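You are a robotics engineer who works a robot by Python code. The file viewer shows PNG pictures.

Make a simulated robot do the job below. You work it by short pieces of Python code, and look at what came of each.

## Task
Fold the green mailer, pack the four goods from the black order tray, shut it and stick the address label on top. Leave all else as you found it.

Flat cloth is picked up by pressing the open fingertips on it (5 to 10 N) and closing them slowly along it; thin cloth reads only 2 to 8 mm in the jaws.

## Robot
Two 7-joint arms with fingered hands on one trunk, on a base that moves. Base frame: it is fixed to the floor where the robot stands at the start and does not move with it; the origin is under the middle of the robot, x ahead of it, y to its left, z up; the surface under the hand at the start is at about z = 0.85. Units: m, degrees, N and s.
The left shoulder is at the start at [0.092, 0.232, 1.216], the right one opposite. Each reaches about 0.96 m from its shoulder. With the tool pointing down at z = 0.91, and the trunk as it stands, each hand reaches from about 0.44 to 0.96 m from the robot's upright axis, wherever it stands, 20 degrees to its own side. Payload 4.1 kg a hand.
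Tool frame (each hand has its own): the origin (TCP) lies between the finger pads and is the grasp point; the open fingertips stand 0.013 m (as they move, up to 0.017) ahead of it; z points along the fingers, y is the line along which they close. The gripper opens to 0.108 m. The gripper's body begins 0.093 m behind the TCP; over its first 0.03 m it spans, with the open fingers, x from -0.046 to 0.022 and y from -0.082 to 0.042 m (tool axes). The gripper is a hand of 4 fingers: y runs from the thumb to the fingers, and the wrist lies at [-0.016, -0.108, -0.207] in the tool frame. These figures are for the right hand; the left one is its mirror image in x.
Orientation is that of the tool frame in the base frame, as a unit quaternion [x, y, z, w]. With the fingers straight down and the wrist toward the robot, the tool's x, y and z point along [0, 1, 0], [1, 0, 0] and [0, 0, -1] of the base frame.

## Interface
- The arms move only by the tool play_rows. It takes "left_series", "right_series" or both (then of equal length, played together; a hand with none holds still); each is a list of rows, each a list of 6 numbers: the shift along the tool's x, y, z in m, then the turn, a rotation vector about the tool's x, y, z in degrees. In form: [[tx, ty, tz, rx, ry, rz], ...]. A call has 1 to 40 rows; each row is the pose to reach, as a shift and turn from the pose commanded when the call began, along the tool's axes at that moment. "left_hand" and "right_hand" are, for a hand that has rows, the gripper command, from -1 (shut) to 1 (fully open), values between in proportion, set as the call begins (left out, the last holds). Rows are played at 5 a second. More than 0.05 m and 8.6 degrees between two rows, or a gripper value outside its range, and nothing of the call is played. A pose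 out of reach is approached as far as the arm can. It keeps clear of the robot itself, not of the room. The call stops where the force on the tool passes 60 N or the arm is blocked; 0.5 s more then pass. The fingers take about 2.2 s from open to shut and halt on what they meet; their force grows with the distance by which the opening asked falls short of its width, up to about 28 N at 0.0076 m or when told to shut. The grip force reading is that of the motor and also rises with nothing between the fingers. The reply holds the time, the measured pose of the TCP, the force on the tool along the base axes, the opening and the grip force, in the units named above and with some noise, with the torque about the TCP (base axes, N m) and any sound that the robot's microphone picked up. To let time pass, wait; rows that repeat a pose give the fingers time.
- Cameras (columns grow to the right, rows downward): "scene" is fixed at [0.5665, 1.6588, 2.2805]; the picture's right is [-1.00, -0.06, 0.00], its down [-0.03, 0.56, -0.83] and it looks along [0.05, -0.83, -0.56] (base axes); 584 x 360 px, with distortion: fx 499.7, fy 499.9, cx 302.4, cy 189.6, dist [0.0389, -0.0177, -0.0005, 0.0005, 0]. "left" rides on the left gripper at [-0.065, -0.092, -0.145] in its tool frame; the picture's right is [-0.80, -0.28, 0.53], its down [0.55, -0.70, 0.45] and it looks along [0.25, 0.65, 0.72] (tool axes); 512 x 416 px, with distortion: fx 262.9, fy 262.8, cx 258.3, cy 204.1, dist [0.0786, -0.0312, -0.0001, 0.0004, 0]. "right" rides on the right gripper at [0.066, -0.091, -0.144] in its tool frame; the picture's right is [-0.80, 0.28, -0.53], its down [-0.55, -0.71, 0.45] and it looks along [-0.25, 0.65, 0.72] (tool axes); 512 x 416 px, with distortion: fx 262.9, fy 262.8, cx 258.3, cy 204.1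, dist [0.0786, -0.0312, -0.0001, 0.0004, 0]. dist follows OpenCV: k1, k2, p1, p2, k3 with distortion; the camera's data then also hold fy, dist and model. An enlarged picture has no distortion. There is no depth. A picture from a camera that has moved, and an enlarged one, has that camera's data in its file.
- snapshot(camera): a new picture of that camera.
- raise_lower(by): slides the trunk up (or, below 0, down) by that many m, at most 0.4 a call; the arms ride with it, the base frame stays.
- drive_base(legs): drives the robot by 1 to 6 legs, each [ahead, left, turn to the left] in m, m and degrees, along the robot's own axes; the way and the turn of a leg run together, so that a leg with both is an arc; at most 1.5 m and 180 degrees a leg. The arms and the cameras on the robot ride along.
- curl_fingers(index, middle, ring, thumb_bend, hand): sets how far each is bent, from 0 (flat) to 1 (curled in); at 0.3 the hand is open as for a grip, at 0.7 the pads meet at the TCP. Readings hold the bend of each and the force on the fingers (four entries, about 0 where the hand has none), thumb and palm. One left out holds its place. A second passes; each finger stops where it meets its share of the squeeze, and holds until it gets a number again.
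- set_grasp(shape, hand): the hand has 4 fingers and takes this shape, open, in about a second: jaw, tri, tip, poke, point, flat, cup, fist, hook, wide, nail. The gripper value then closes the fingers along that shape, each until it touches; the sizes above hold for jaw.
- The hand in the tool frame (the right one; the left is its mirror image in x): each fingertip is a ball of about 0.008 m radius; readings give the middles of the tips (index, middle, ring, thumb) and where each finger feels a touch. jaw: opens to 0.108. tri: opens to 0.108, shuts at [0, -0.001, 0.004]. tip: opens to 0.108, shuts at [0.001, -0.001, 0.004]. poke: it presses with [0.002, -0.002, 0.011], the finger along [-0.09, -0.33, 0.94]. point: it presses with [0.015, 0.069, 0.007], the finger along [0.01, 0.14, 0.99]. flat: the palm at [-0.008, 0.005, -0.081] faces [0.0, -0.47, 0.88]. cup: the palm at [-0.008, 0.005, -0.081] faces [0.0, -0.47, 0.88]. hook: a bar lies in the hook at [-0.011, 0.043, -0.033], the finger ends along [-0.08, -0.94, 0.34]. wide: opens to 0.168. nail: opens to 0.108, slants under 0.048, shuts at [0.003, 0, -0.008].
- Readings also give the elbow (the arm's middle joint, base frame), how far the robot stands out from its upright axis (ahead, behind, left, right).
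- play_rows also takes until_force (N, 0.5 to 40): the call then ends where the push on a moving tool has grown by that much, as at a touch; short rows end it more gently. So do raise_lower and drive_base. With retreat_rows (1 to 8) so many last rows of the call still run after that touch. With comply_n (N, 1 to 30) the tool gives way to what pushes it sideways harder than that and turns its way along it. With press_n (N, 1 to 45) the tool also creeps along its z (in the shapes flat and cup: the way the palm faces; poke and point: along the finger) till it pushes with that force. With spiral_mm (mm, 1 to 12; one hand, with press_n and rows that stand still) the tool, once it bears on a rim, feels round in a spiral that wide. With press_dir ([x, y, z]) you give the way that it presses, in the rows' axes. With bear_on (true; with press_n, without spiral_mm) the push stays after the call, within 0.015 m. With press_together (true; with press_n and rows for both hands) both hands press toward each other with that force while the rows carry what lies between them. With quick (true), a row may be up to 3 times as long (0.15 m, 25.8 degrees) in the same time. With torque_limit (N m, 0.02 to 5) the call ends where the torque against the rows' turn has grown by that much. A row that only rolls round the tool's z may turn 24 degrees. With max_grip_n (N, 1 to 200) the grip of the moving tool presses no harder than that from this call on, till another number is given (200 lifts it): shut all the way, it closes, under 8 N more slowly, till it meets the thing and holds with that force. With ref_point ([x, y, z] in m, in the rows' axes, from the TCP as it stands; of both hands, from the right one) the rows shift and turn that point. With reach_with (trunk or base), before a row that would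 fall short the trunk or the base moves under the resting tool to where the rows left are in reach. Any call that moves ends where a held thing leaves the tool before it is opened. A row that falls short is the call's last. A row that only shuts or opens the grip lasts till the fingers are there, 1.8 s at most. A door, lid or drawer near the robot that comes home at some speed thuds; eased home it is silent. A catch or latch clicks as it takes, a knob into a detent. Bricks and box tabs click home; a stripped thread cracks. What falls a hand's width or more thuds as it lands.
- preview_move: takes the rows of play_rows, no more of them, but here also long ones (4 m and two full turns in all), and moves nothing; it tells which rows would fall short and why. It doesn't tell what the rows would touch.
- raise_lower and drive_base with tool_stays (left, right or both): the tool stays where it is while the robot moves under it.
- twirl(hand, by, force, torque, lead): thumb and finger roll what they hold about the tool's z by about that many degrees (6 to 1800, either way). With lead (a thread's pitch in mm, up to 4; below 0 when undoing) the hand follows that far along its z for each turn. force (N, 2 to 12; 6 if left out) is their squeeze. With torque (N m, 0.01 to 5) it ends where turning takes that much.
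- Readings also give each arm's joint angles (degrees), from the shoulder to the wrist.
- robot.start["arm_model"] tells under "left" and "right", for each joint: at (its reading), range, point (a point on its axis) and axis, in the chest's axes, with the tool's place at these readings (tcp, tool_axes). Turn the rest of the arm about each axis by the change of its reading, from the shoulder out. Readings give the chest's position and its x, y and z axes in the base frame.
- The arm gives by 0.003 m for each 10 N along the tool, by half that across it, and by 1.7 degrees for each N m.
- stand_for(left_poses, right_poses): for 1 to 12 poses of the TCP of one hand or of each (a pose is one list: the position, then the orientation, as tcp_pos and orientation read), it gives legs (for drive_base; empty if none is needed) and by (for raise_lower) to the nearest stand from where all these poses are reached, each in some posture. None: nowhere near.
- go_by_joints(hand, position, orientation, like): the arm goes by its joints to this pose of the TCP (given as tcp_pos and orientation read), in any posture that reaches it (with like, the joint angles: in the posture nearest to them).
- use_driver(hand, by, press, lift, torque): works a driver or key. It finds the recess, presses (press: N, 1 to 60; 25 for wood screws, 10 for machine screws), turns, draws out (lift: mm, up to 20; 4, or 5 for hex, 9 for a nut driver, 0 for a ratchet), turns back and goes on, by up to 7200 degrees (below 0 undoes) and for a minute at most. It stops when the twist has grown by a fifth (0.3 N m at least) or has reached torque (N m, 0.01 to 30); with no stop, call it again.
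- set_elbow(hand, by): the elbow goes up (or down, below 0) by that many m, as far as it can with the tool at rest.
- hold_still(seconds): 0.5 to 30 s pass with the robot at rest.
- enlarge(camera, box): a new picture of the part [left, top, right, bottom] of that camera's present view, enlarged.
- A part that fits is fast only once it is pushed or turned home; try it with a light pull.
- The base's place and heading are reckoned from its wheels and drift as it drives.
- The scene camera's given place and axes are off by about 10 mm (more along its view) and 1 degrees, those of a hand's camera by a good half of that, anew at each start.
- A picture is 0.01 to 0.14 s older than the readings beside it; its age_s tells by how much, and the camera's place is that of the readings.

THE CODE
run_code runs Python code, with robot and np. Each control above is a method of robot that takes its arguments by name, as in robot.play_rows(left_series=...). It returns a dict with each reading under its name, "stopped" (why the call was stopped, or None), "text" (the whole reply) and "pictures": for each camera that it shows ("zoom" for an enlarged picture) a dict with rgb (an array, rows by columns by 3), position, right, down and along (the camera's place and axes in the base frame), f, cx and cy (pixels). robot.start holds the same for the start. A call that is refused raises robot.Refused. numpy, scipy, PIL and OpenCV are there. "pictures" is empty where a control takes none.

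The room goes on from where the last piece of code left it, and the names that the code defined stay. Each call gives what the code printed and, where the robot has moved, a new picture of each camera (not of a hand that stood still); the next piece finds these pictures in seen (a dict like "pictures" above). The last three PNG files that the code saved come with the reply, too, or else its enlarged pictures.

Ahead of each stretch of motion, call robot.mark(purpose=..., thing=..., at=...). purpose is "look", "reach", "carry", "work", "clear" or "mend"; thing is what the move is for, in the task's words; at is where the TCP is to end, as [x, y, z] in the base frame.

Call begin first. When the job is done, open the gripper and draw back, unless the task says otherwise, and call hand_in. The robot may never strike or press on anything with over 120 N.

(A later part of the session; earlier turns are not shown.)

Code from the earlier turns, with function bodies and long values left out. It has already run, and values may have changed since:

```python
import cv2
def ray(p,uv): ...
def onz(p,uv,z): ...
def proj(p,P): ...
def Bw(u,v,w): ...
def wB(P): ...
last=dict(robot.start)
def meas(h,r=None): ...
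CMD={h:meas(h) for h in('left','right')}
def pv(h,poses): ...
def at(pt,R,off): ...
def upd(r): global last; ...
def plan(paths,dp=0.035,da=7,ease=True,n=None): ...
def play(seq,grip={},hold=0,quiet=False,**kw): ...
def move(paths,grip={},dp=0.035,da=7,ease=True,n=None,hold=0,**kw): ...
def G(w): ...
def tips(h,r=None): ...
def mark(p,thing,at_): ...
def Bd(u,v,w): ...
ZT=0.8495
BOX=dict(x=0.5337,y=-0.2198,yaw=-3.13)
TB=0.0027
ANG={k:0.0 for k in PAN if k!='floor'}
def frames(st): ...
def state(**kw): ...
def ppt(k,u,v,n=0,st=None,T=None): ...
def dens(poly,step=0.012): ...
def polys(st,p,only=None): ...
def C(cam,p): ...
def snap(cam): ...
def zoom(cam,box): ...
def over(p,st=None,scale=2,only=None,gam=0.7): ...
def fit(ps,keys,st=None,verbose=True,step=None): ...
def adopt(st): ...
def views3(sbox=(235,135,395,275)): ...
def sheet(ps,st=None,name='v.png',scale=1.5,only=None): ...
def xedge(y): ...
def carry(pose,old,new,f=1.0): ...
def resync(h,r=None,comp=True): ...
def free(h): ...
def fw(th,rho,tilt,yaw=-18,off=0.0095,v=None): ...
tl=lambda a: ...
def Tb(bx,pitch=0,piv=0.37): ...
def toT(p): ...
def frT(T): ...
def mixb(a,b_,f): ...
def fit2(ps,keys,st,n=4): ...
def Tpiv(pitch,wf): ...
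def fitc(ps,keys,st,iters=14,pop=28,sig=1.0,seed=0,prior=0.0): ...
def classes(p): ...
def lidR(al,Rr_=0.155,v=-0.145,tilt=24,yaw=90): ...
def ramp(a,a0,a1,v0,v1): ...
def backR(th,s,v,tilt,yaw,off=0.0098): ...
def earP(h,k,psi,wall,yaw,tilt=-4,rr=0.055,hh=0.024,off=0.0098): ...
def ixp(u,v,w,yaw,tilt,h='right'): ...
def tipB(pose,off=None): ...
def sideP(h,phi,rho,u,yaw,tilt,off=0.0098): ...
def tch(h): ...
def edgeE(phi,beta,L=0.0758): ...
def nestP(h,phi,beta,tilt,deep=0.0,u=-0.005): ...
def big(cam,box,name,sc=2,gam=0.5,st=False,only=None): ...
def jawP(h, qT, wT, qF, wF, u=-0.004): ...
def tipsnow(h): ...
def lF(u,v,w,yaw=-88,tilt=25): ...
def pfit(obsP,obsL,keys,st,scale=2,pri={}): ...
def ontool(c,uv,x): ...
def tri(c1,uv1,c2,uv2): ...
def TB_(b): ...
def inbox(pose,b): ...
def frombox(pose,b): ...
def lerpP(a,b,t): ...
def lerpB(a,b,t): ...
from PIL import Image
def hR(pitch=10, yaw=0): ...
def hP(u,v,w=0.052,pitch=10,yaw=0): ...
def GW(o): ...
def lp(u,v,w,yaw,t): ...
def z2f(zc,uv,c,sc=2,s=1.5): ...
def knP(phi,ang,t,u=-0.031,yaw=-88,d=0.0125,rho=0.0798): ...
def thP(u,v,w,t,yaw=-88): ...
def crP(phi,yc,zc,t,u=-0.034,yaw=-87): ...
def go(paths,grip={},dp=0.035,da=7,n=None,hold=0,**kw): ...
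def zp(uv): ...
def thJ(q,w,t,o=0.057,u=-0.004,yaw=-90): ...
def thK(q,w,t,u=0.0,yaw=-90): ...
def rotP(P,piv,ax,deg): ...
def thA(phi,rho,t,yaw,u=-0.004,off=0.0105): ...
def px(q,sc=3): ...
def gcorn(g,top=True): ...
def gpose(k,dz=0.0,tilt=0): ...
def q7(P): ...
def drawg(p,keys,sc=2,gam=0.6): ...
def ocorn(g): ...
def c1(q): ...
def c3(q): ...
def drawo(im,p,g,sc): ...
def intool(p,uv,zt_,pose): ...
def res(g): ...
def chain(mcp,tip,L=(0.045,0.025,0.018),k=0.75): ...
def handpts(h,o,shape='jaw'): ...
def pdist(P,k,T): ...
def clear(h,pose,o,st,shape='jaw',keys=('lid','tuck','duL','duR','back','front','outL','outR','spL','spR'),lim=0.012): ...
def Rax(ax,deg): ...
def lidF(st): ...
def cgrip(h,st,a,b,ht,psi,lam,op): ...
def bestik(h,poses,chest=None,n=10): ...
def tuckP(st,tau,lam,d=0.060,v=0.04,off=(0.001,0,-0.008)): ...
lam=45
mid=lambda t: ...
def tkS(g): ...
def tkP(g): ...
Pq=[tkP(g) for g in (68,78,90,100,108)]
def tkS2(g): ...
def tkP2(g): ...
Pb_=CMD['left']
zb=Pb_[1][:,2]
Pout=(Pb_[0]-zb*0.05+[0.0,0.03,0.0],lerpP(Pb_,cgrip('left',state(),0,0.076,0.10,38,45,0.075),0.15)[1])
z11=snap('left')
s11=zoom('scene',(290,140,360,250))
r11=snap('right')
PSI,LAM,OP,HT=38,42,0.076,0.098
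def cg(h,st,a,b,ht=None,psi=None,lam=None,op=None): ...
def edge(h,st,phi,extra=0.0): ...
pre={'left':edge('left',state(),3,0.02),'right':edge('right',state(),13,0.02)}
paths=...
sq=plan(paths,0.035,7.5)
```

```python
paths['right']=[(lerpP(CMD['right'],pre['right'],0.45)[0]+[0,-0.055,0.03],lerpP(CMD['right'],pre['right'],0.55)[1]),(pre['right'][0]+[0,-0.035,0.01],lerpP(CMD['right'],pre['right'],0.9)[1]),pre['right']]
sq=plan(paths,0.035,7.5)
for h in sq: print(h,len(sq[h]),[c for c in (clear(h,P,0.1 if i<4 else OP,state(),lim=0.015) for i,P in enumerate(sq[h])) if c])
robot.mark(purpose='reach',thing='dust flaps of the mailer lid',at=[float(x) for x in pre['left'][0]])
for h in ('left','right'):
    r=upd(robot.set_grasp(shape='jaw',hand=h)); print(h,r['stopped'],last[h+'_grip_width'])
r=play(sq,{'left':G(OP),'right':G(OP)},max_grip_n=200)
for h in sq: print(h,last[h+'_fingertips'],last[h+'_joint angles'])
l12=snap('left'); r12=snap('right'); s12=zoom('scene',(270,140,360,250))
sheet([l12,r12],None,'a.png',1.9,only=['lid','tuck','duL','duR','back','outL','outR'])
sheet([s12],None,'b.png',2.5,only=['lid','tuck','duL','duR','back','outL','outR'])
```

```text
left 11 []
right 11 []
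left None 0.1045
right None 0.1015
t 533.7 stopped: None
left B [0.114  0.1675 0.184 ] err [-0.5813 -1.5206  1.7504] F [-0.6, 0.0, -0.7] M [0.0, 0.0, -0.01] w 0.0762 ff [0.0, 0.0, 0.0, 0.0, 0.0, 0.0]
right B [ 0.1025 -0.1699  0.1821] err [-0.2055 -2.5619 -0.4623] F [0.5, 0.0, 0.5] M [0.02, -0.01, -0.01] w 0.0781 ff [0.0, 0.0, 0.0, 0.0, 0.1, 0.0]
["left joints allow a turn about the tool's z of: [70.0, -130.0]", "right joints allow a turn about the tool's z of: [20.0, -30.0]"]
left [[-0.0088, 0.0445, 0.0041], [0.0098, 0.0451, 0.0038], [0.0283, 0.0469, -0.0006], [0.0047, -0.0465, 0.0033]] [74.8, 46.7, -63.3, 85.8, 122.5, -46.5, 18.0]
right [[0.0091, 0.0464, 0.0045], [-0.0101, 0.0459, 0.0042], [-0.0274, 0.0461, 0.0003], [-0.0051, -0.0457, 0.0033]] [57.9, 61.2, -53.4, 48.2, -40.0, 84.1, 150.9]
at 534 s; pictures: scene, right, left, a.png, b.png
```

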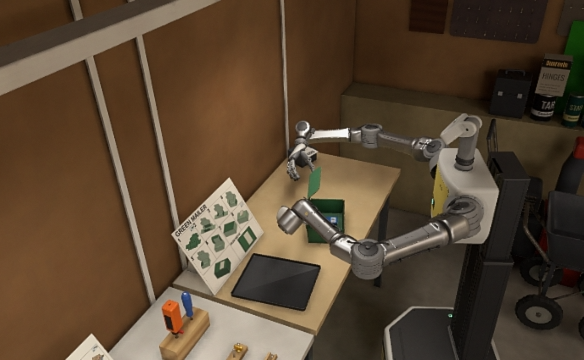

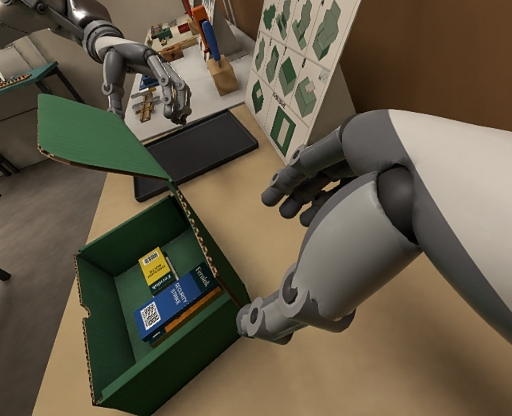

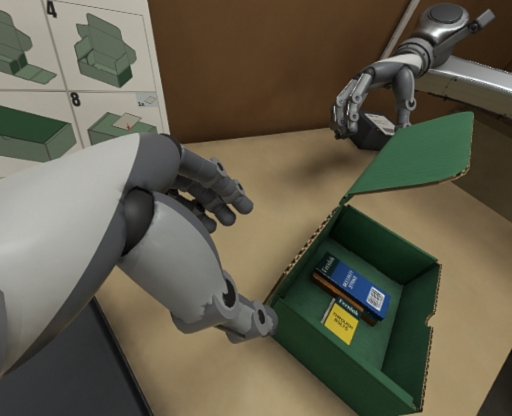

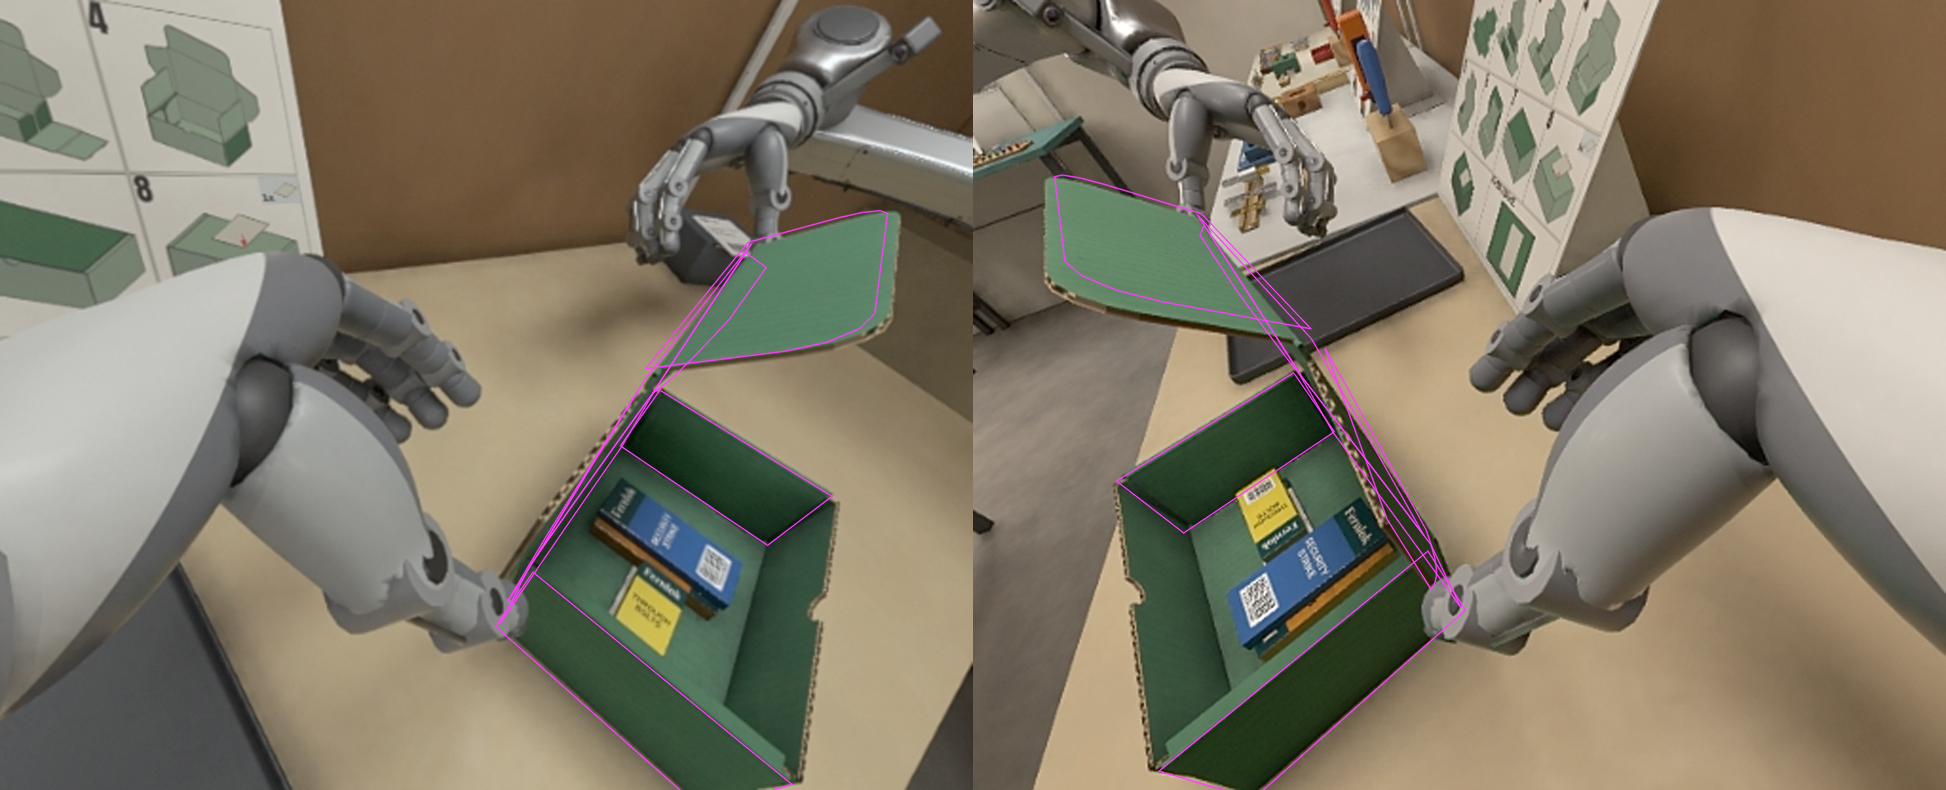

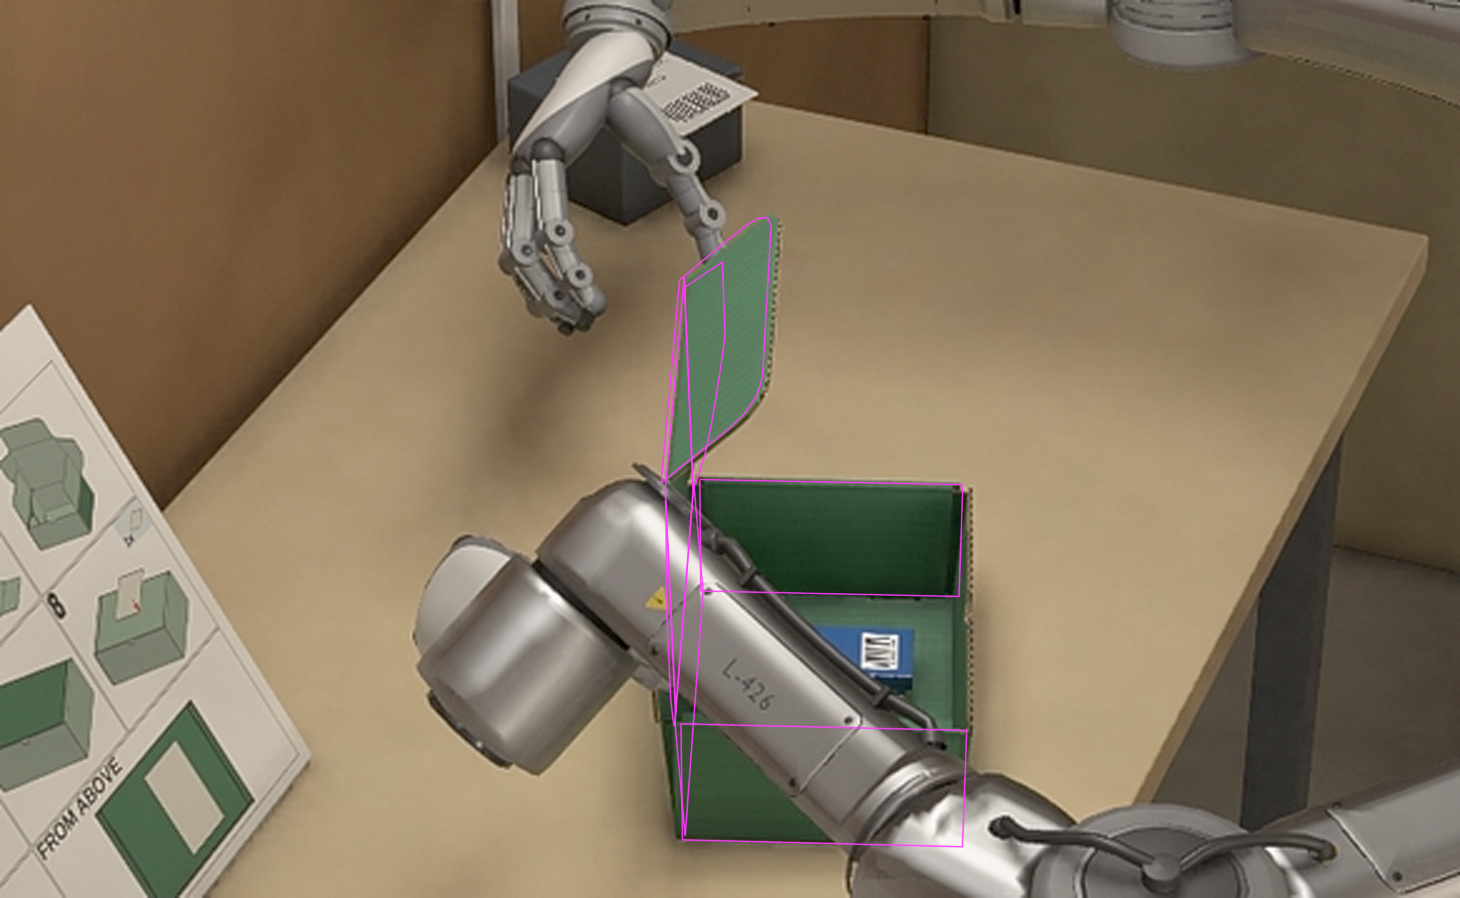

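```python
zl=zoom('left',(235,195,375,350)); zr=zoom('right',(160,170,290,350))
def mk(p,h,sc):
    im=over(p,False,sc,None,0.4); q=proj(p,tips(h)[3])[0]; cv2.drawMarker(im,(int((q[0]+.5)*sc),int((q[1]+.5)*sc)),(255,0,255),cv2.MARKER_CROSS,15,1); return im
Image.fromarray(mk(zl,'left',3)).save('a.png'); Image.fromarray(mk(zr,'right',3)).save('b.png')
for h in ('left','right'): print(h,wB(tips(h)[3]).round(4),wB(np.array((zl if h=='left' else zr)['position'])).round(3))
```

```text
left [0.0776 0.1965 0.1791] [0.076 0.28  0.341]
right [ 0.0669 -0.1987  0.1769] [ 0.066 -0.276  0.325]
at 534 s; pictures: a.png, b.png
```

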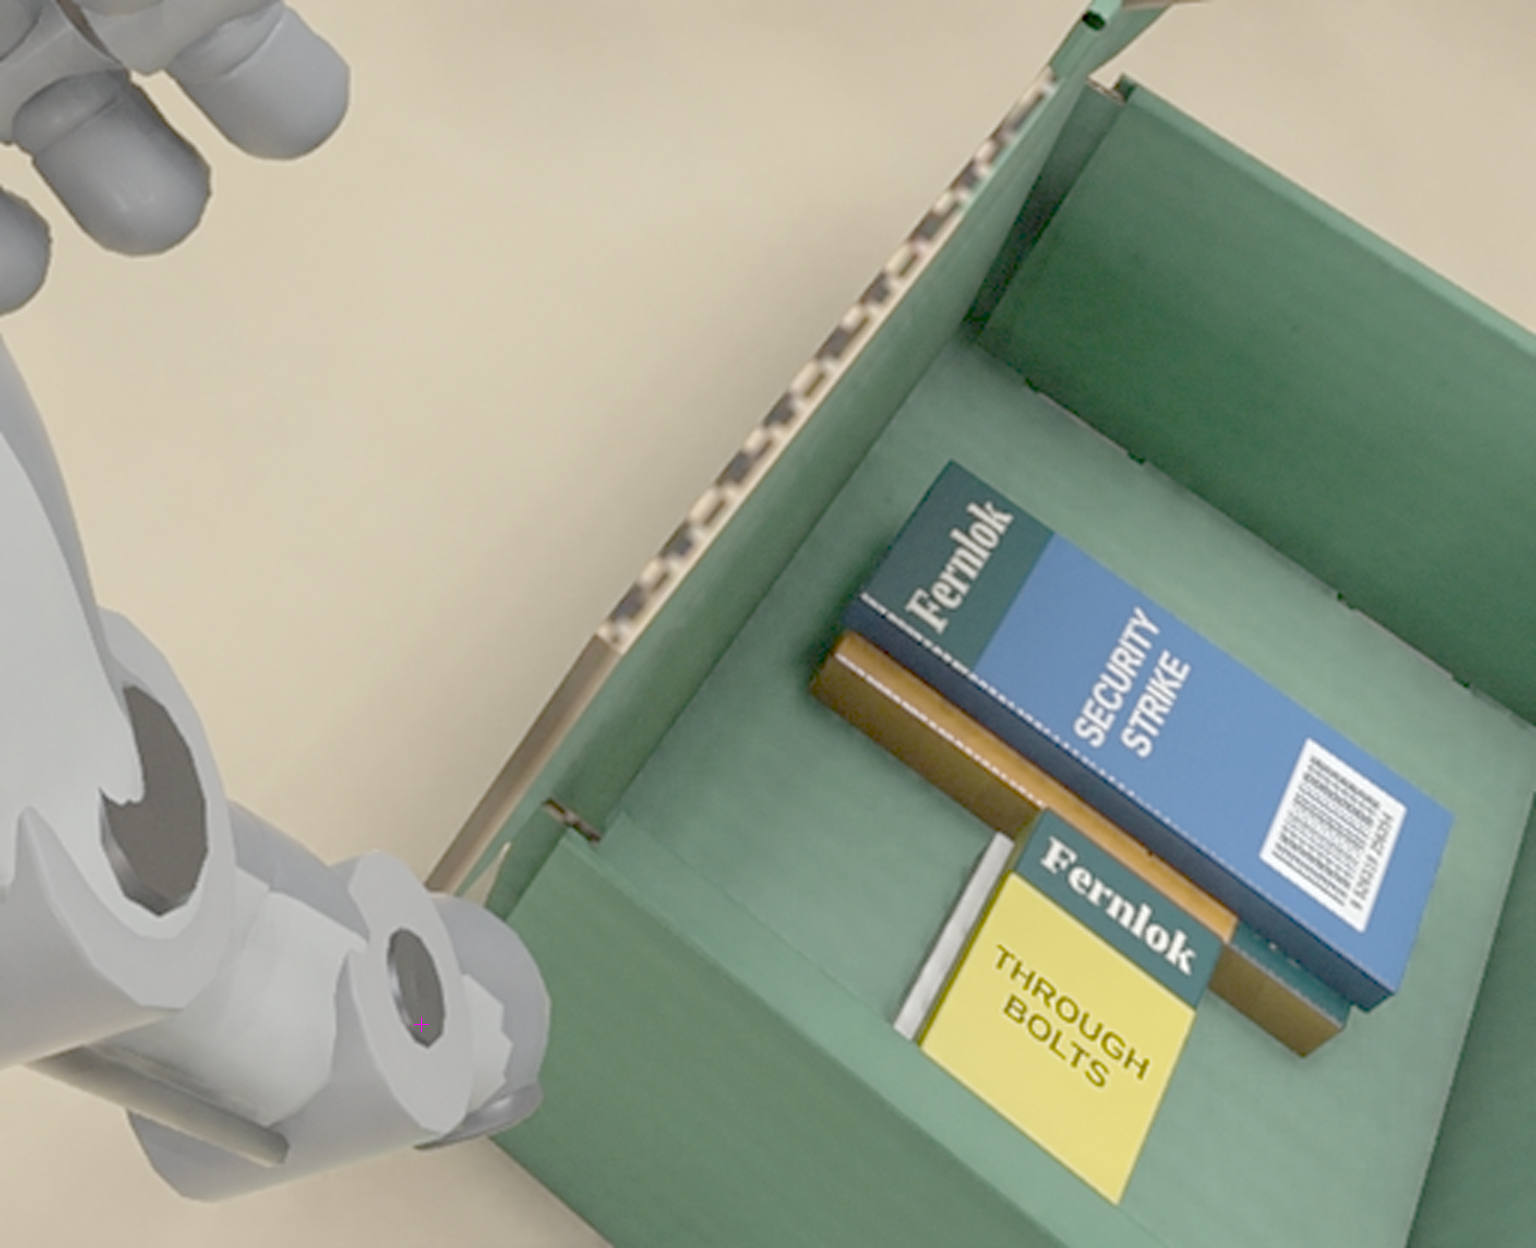

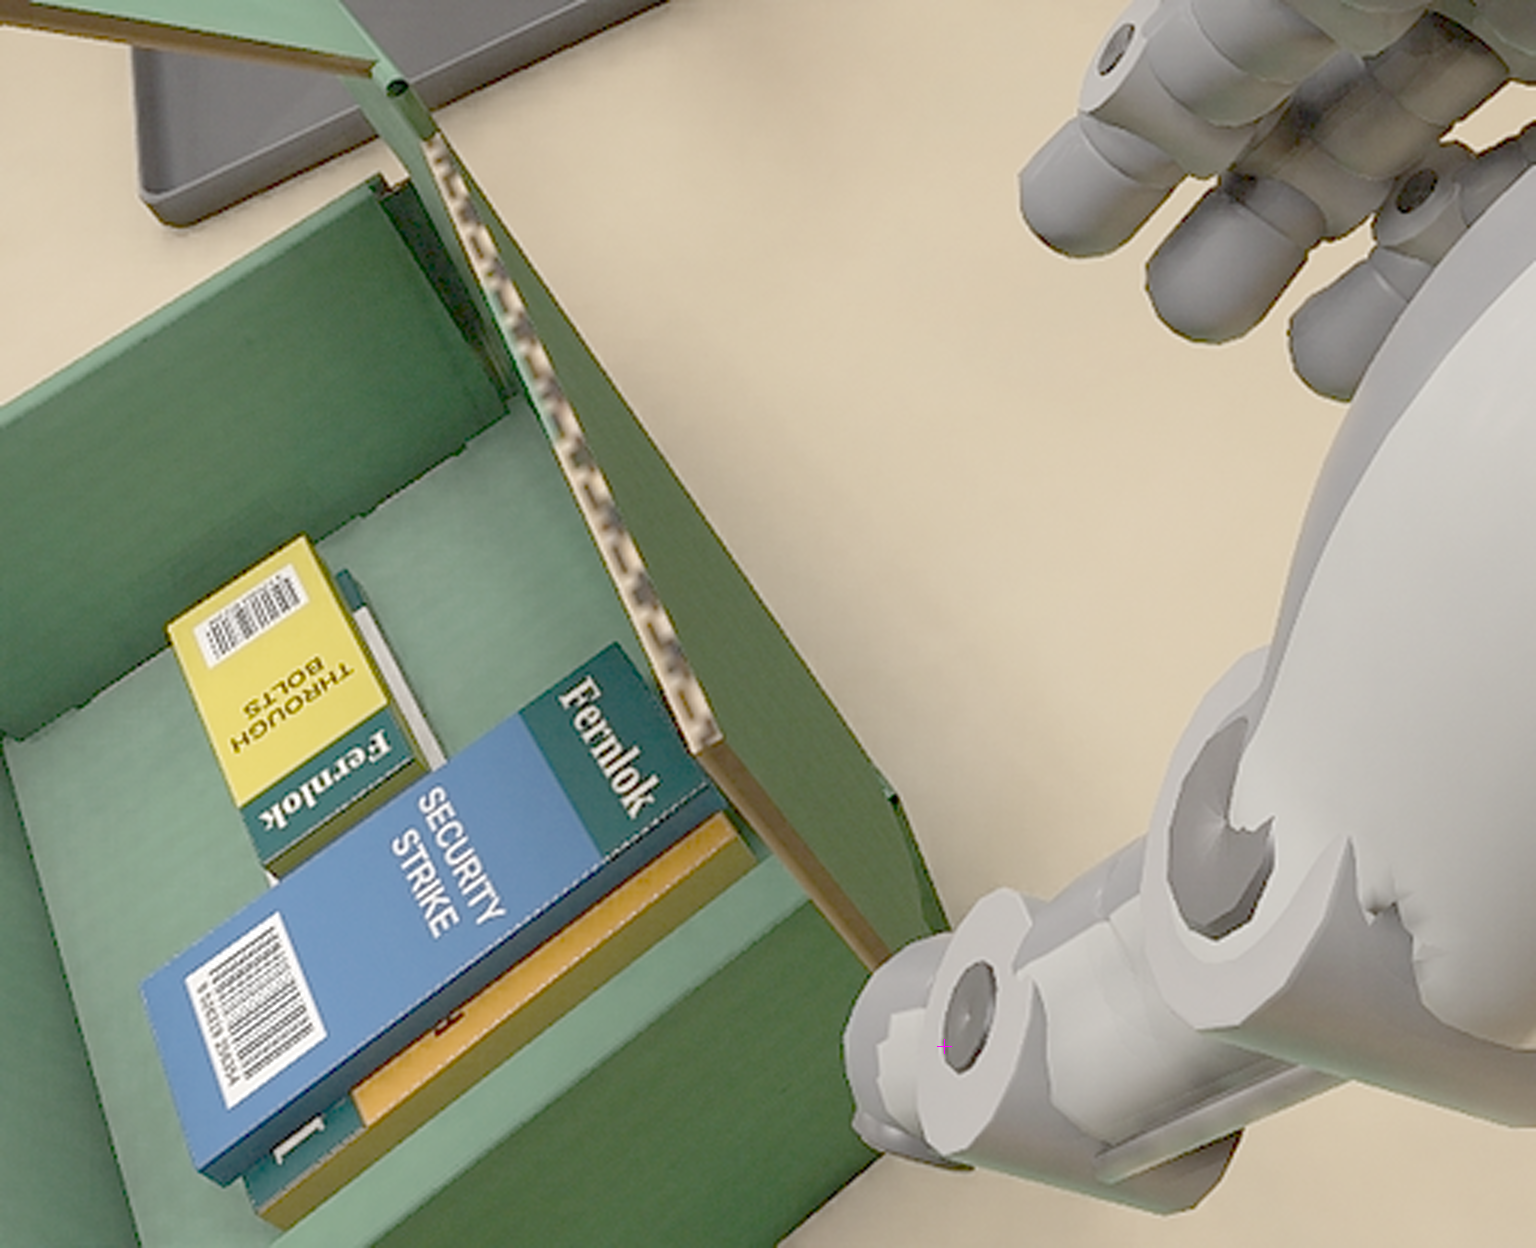

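```python
def onv(p,uv,v):
    d=ray(p,uv); o=np.asarray(p['position']); n=Bd(0,1,0); t=(Bw(0,v,0)-o)@n/(d@n); return o+d*t[:,None]
E={}
for h,p,pts,s in (('left',zl,[(611,644),(441,892),(1053,82)],1),('right',zr,[(708,745),(878,962),(432,138)],-1)):
    uv=px(pts,3)
    A=wB(onz(p,uv[:1],ZT+0.1926)[0]); Rt=wB(onz(p,uv[2:],ZT+0.2177)[0]); B2=wB(onv(p,uv[1:2],A[1])[0])
    A2=wB(onv(p,uv[:1],s*0.171)[0]); R2=wB(onv(p,uv[2:],s*0.1025)[0])
    print(h,'corner',A.round(4),'or',A2.round(4),'lower',B2.round(4),'root',Rt.round(4),'or',R2.round(4),'width',np.linalg.norm((A-Rt)[:2]).round(4),'phi',np.degrees(np.arctan2(Rt[0]-A[0],abs(A[1]-Rt[1]))).round(1))
    E[h]=(A,B2,Rt)
print('left thumb seen',wB(onv(zl,px([(437,1012)],3),0.1965)[0]).round(4),'right',wB(onv(zr,px([(950,1040)],3),-0.1987)[0]).round(4))
# box corners from both hand cameras
l12=snap('left'); r12=snap('right')
print('floor corners, left cam',[wB(q).round(4) for q in onz(zl,px([(968,340),(1536,722)],3),ZT+0.003)])
print('floor corners, right cam',[wB(q).round(4) for q in onz(zr,px([(515,405),(8,745)],3),ZT+0.003)])
print('inner top edges',[wB(q).round(4) for q in onz(zl,px([(1126,100),(1536,368),(600,838)],3),ZT+0.080)],[wB(q).round(4) for q in onz(zr,px([(378,195),(0,430)],3),ZT+0.080)])
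```

```text
left corner [0.0827 0.1667 0.1926] or [0.0824 0.171  0.1983] lower [0.0837 0.1667 0.1445] root [0.0802 0.0998 0.2177] or [0.0801 0.1025 0.2196] width 0.0669 phi -2.2
right corner [ 0.0654 -0.1711  0.1926] or [ 0.0654 -0.171   0.1925] lower [ 0.0666 -0.1711  0.1472] root [ 0.0779 -0.1051  0.2177] or [ 0.078  -0.1025  0.2161] width 0.0671 phi 10.7
left thumb seen [0.0771 0.1965 0.1823] right [ 0.0675 -0.1987  0.1771]
floor corners, left cam [array([ 0.0689, -0.1089,  0.003 ]), array([-0.0707, -0.1101,  0.003 ])]
floor corners, right cam [array([0.0738, 0.1086, 0.003 ]), array([-0.0681,  0.1098,  0.003 ])]
inner top edges [array([ 0.0712, -0.1104,  0.08  ]), array([-0.0201, -0.1078,  0.08  ]), array([0.0737, 0.1079, 0.08  ])] [array([0.0751, 0.1072, 0.08  ]), array([-0.0191,  0.1079,  0.08  ])]
at 534 s; pictures: none, as the robot has not moved
```

```python
THO={'left':np.array([0.0050,-0.0462,0.0033]),'right':np.array([-0.0051,-0.0460,0.0033])}
RC={h:CMD[h][1] for h in CMD}
for h in CMD: CMD[h]=(meas(h)[0],CMD[h][1])
def thP(h,u,v,w=0.178,R=None): return at(Bw(u,v,w),RC[h] if R is None else R,THO[h])
pl_=[(0.082,0.190),(0.0845,0.183),(0.0845,0.178),(0.084,0.1755),(0.083,0.174)]
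pr_=[(0.0672,-0.192),(0.0675,-0.185),(0.0675,-0.180),(0.067,-0.177),(0.066,-0.175)]
mark('work','dust flaps of the mailer lid, folded in',thP('left',0.02,0.11)[0])
r=play({'left':[thP('left',*q) for q in pl_],'right':[thP('right',*q) for q in pr_]})
for h in ('left','right'): print(h,wB(tips(h)[3]).round(4),last.get(h+'_touch'),last[h+'_fingertips'][3])
zl=zoom('left',(235,195,375,350)); zr=zoom('right',(160,170,290,350))
Image.fromarray(np.hstack([mk(zl,'left',1.9),mk(zr,'right',1.9)])).save('a.png')
```

```text
t 535.2 stopped: None
left B [0.1203 0.1458 0.1812] err [ 1.3415  0.8914 -1.7832] F [0.1, 3.4, 0.4] M [0.05, 0.03, -0.1] w 0.077 ff [0.0, 0.1, 0.1, 0.1, 2.9, 0.0]
right B [ 0.1012 -0.1454  0.1836] err [-0.6249  0.5058  0.5373] F [-0.3, -2.9, 0.3] M [-0.05, 0.03, 0.09] w 0.0781 ff [0.1, 0.1, 0.0, 0.0, 2.7, 0.0]
["left joints allow a turn about the tool's z of: [60.0, -120.0]", "right joints allow a turn about the tool's z of: [20.0, -40.0]"]
left [0.0829 0.1763 0.176 ] [None, None, None, [0.0021, -0.0452, 0.0072]] [0.0052, -0.0482, 0.0032]
right [ 0.0626 -0.1764  0.1789] [None, None, None, [-0.0011, -0.0465, 0.0068]] [-0.0047, -0.0494, 0.0031]
at 535 s; pictures: scene, right, left, a.png
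```

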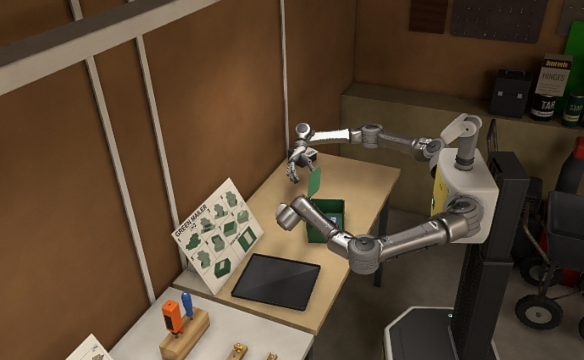

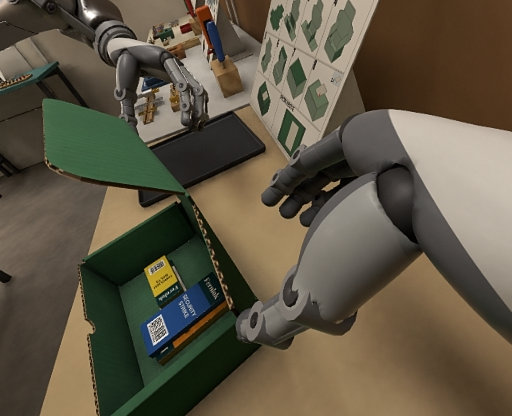

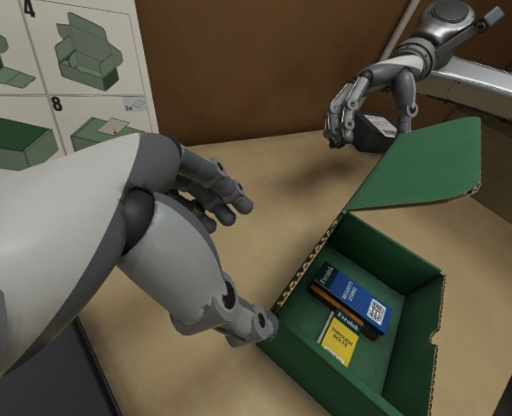

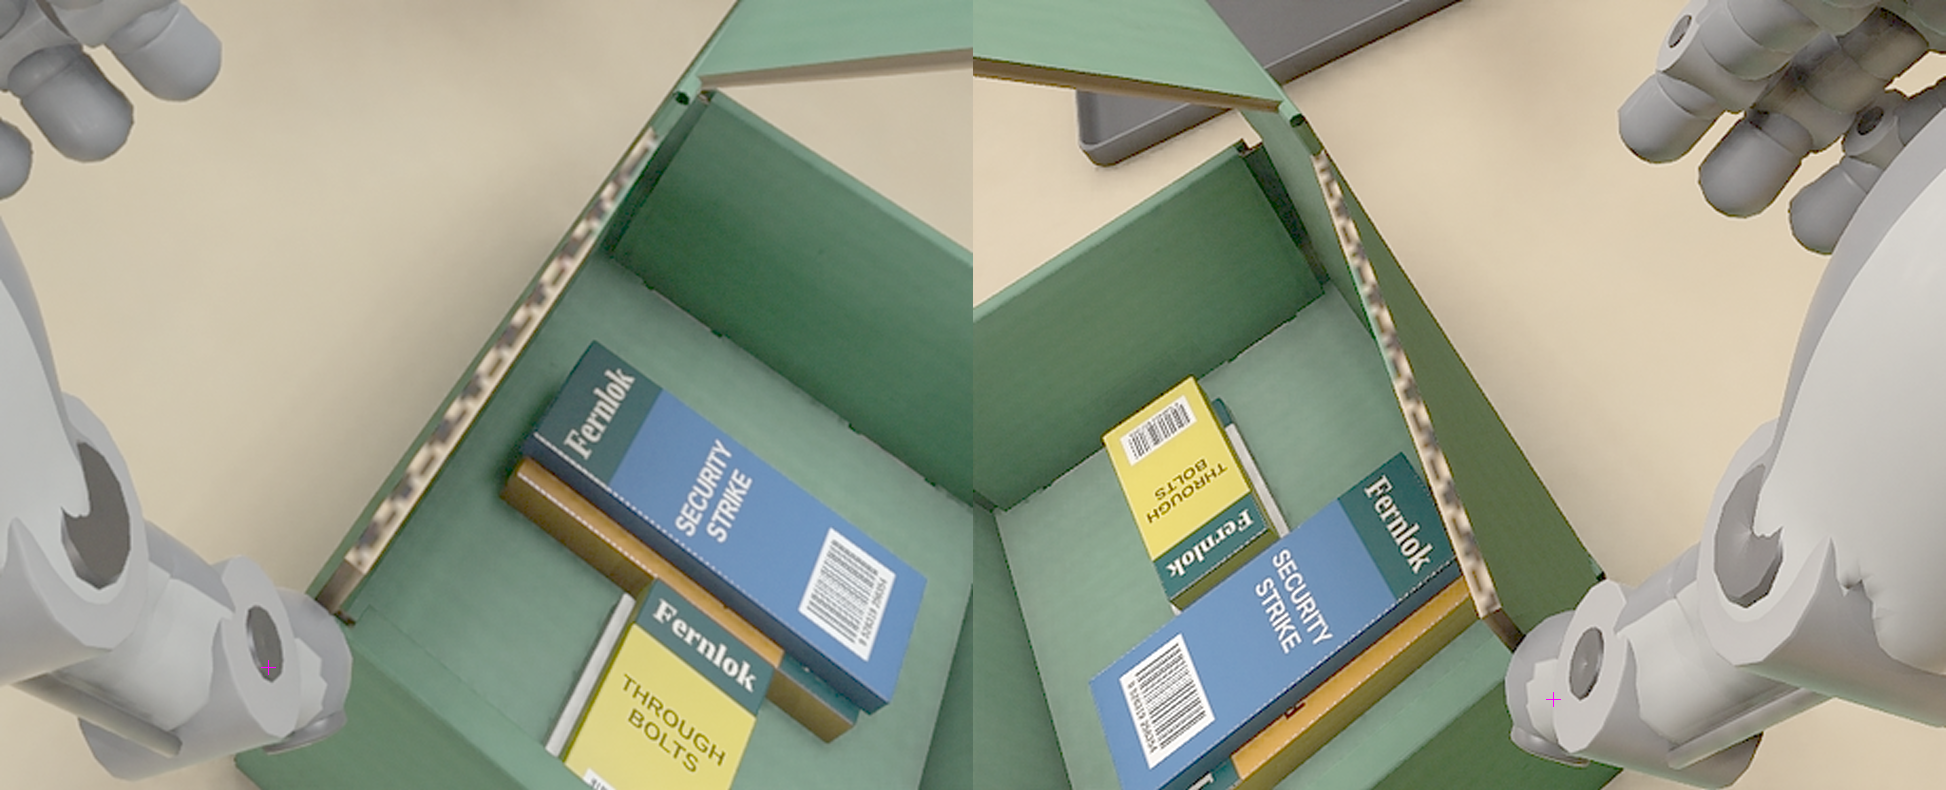

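```python
uL=0.082
def arc(h,phi,ul=None):
    s_=1 if h=='left' else -1; ul=uL if ul is None else ul
    return thP(h,ul-0.068*np.sin(np.radians(phi))+0.002,s_*(0.1025+0.068*np.cos(np.radians(phi))+0.0036))
fl=[4,10,18,27,36,43,47]; fr=[18,21,26,32,38,44,47]
r=play({'left':[arc('left',p) for p in fl],'right':[arc('right',p) for p in fr]})
for h in ('left','right'): print(h,wB(tips(h)[3]).round(4),last.get(h+'_touch'),last[h+'_fingertips'][3])
l12=snap('left'); r12=snap('right')
sheet([l12,r12],state(duL=47,duR=47),'a.png',1.9,only=['lid','tuck','duL','duR','back','outL','outR'])
```

```text
t 537.1 stopped: None
left B [0.0686 0.1239 0.1819] err [-1.6404  0.5895 -1.0832] F [-0.9, 3.1, 0.3] M [0.02, 0.0, -0.1] w 0.0738 ff [0.0, 0.1, 0.0, 0.0, 2.7, 0.0]
right B [ 0.0689 -0.1222  0.1822] err [-1.1906  1.2056 -0.8627] F [-1.0, -1.6, 0.3] M [-0.07, 0.02, 0.06] w 0.074 ff [0.0, 0.0, 0.1, 0.1, 1.7, 0.0]
["left joints allow a turn about the tool's z of: [90.0, -140.0]", "right joints allow a turn about the tool's z of: [10.0, -60.0]"]
left [0.0334 0.1523 0.1767] [None, None, None, [0.0017, -0.0388, 0.005]] [0.0049, -0.0452, 0.0034]
right [ 0.0353 -0.1499  0.1773] [None, None, None, [-0.0002, -0.0421, 0.0089]] [-0.0051, -0.0434, 0.0028]
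at 537 s; pictures: scene, right, left, a.png
```

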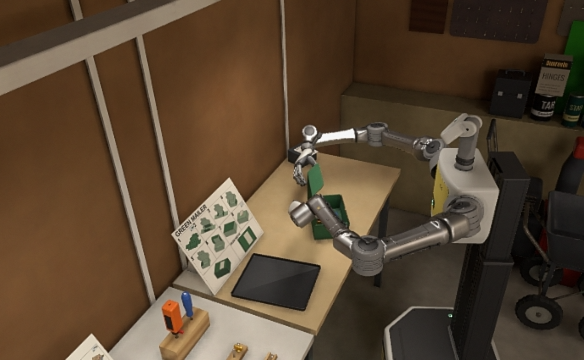

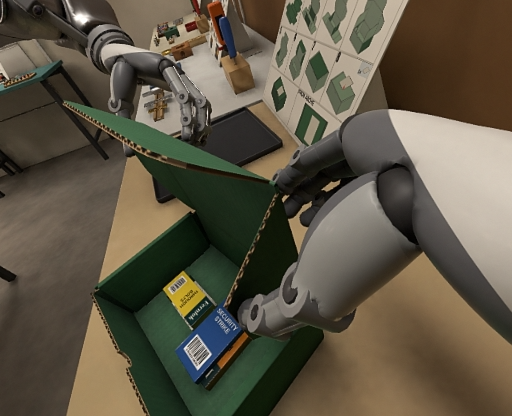

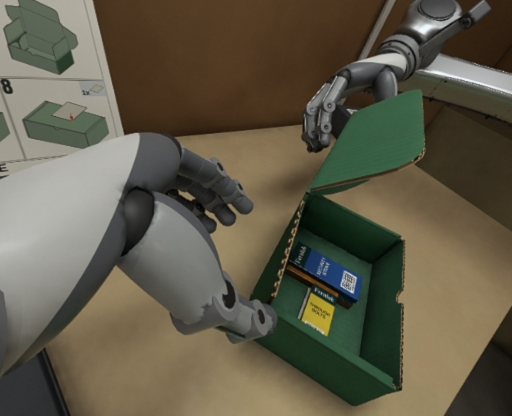

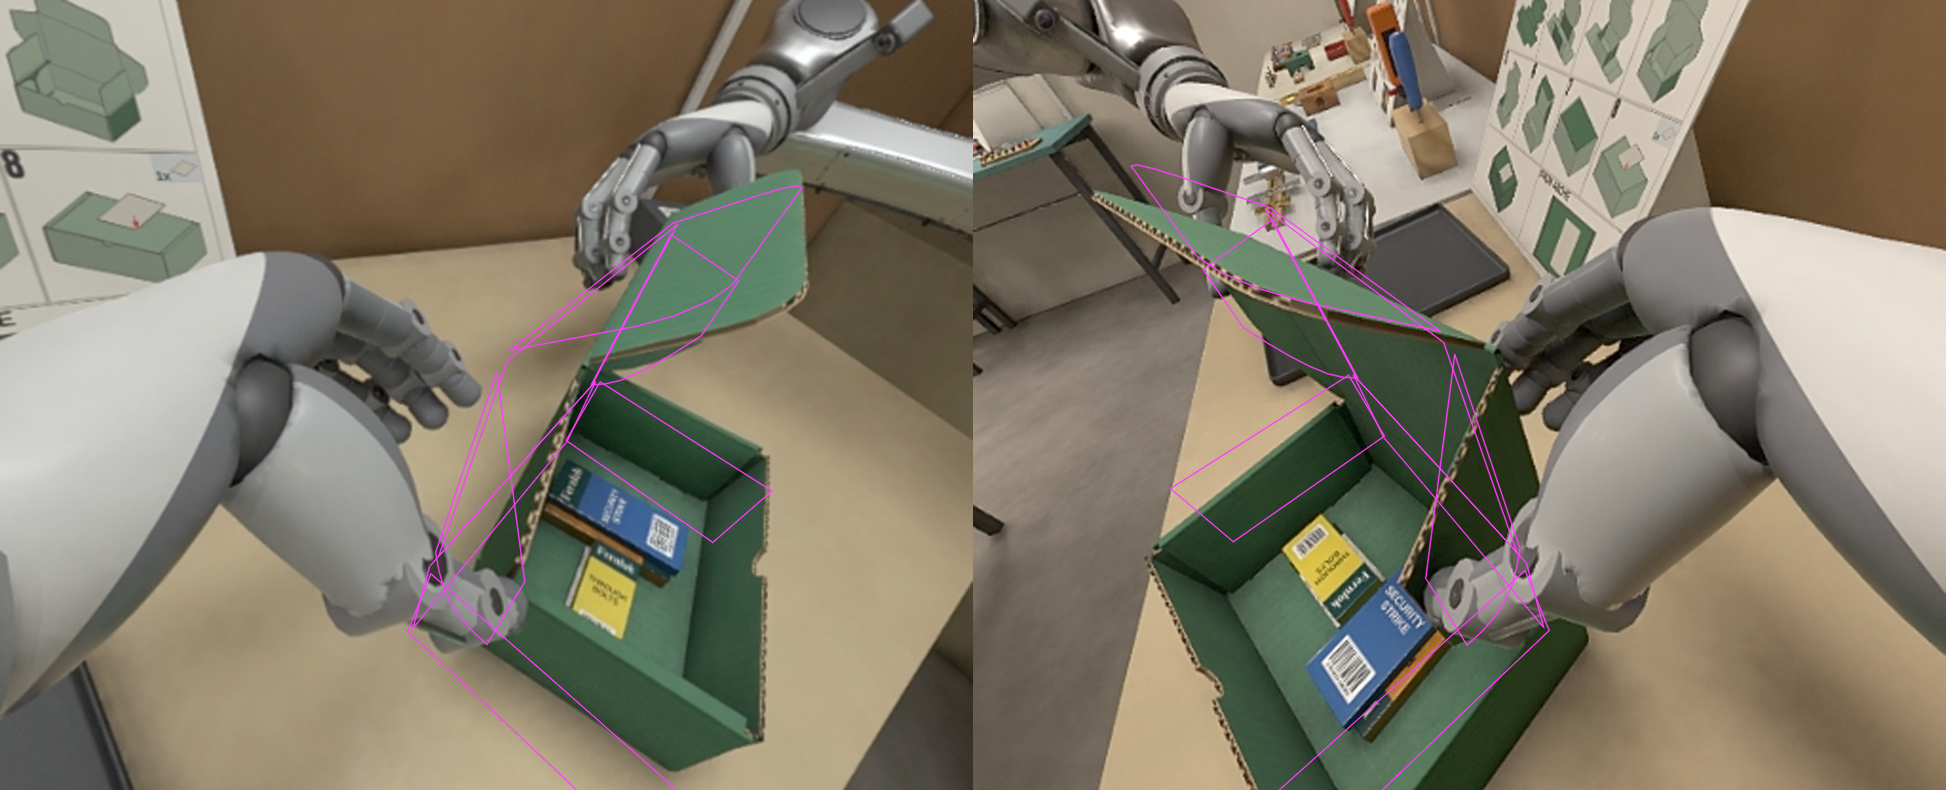

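```python
n_=TB/2
oP=[(l12,np.array([767,457]),'front',(-0.1526,-0.1108,0)),(l12,np.array([762,742]),'front',(-0.1526,0.1108,0)),
    (l12,np.array([582,374]),'duL',(0.292,0.1025,0)),(l12,np.array([518,572]),'duL',(0.2669,0.1705,0)),
    (r12,np.array([175,557]),'front',(-0.1526,0.1108,0)),(r12,np.array([527,368]),'duR',(0.292,-0.1025,0)),(r12,np.array([431,582]),'duR',(0.2669,-0.1705,0)),
    (r12,np.array([615,637]),'floor',(0.0755,-0.113,-n_)),(l12,np.array([675,770]),'floor',(-0.0735,0.1145,-n_))]
st=pfit(oP,[],['x','y','yaw','lid','duL','duR','roll'],state(duL=20,duR=60,yaw=12,y=-0.18),1.9)
s12=zoom('scene',(280,160,360,250))
sheet([l12,r12],st,'a.png',1.9,only=['lid','tuck','duL','duR','back','outL','outR','front'])
sheet([s12],st,'b.png',2.5,only=['lid','tuck','duL','duR','back','outL','outR','front'])
```

```text
{'x': 0.5631, 'y': -0.1961, 'yaw': 8.6759, 'lid': 3.8787, 'duL': 9.1725, 'duR': 77.3909, 'roll': 0.2695} [-0. -2.  0. -1. -1.  8.  3. -7. -4.  1. -2. -2.  0. -1. -4.  1. -7.  0.]
at 537 s; pictures: a.png, b.png
```

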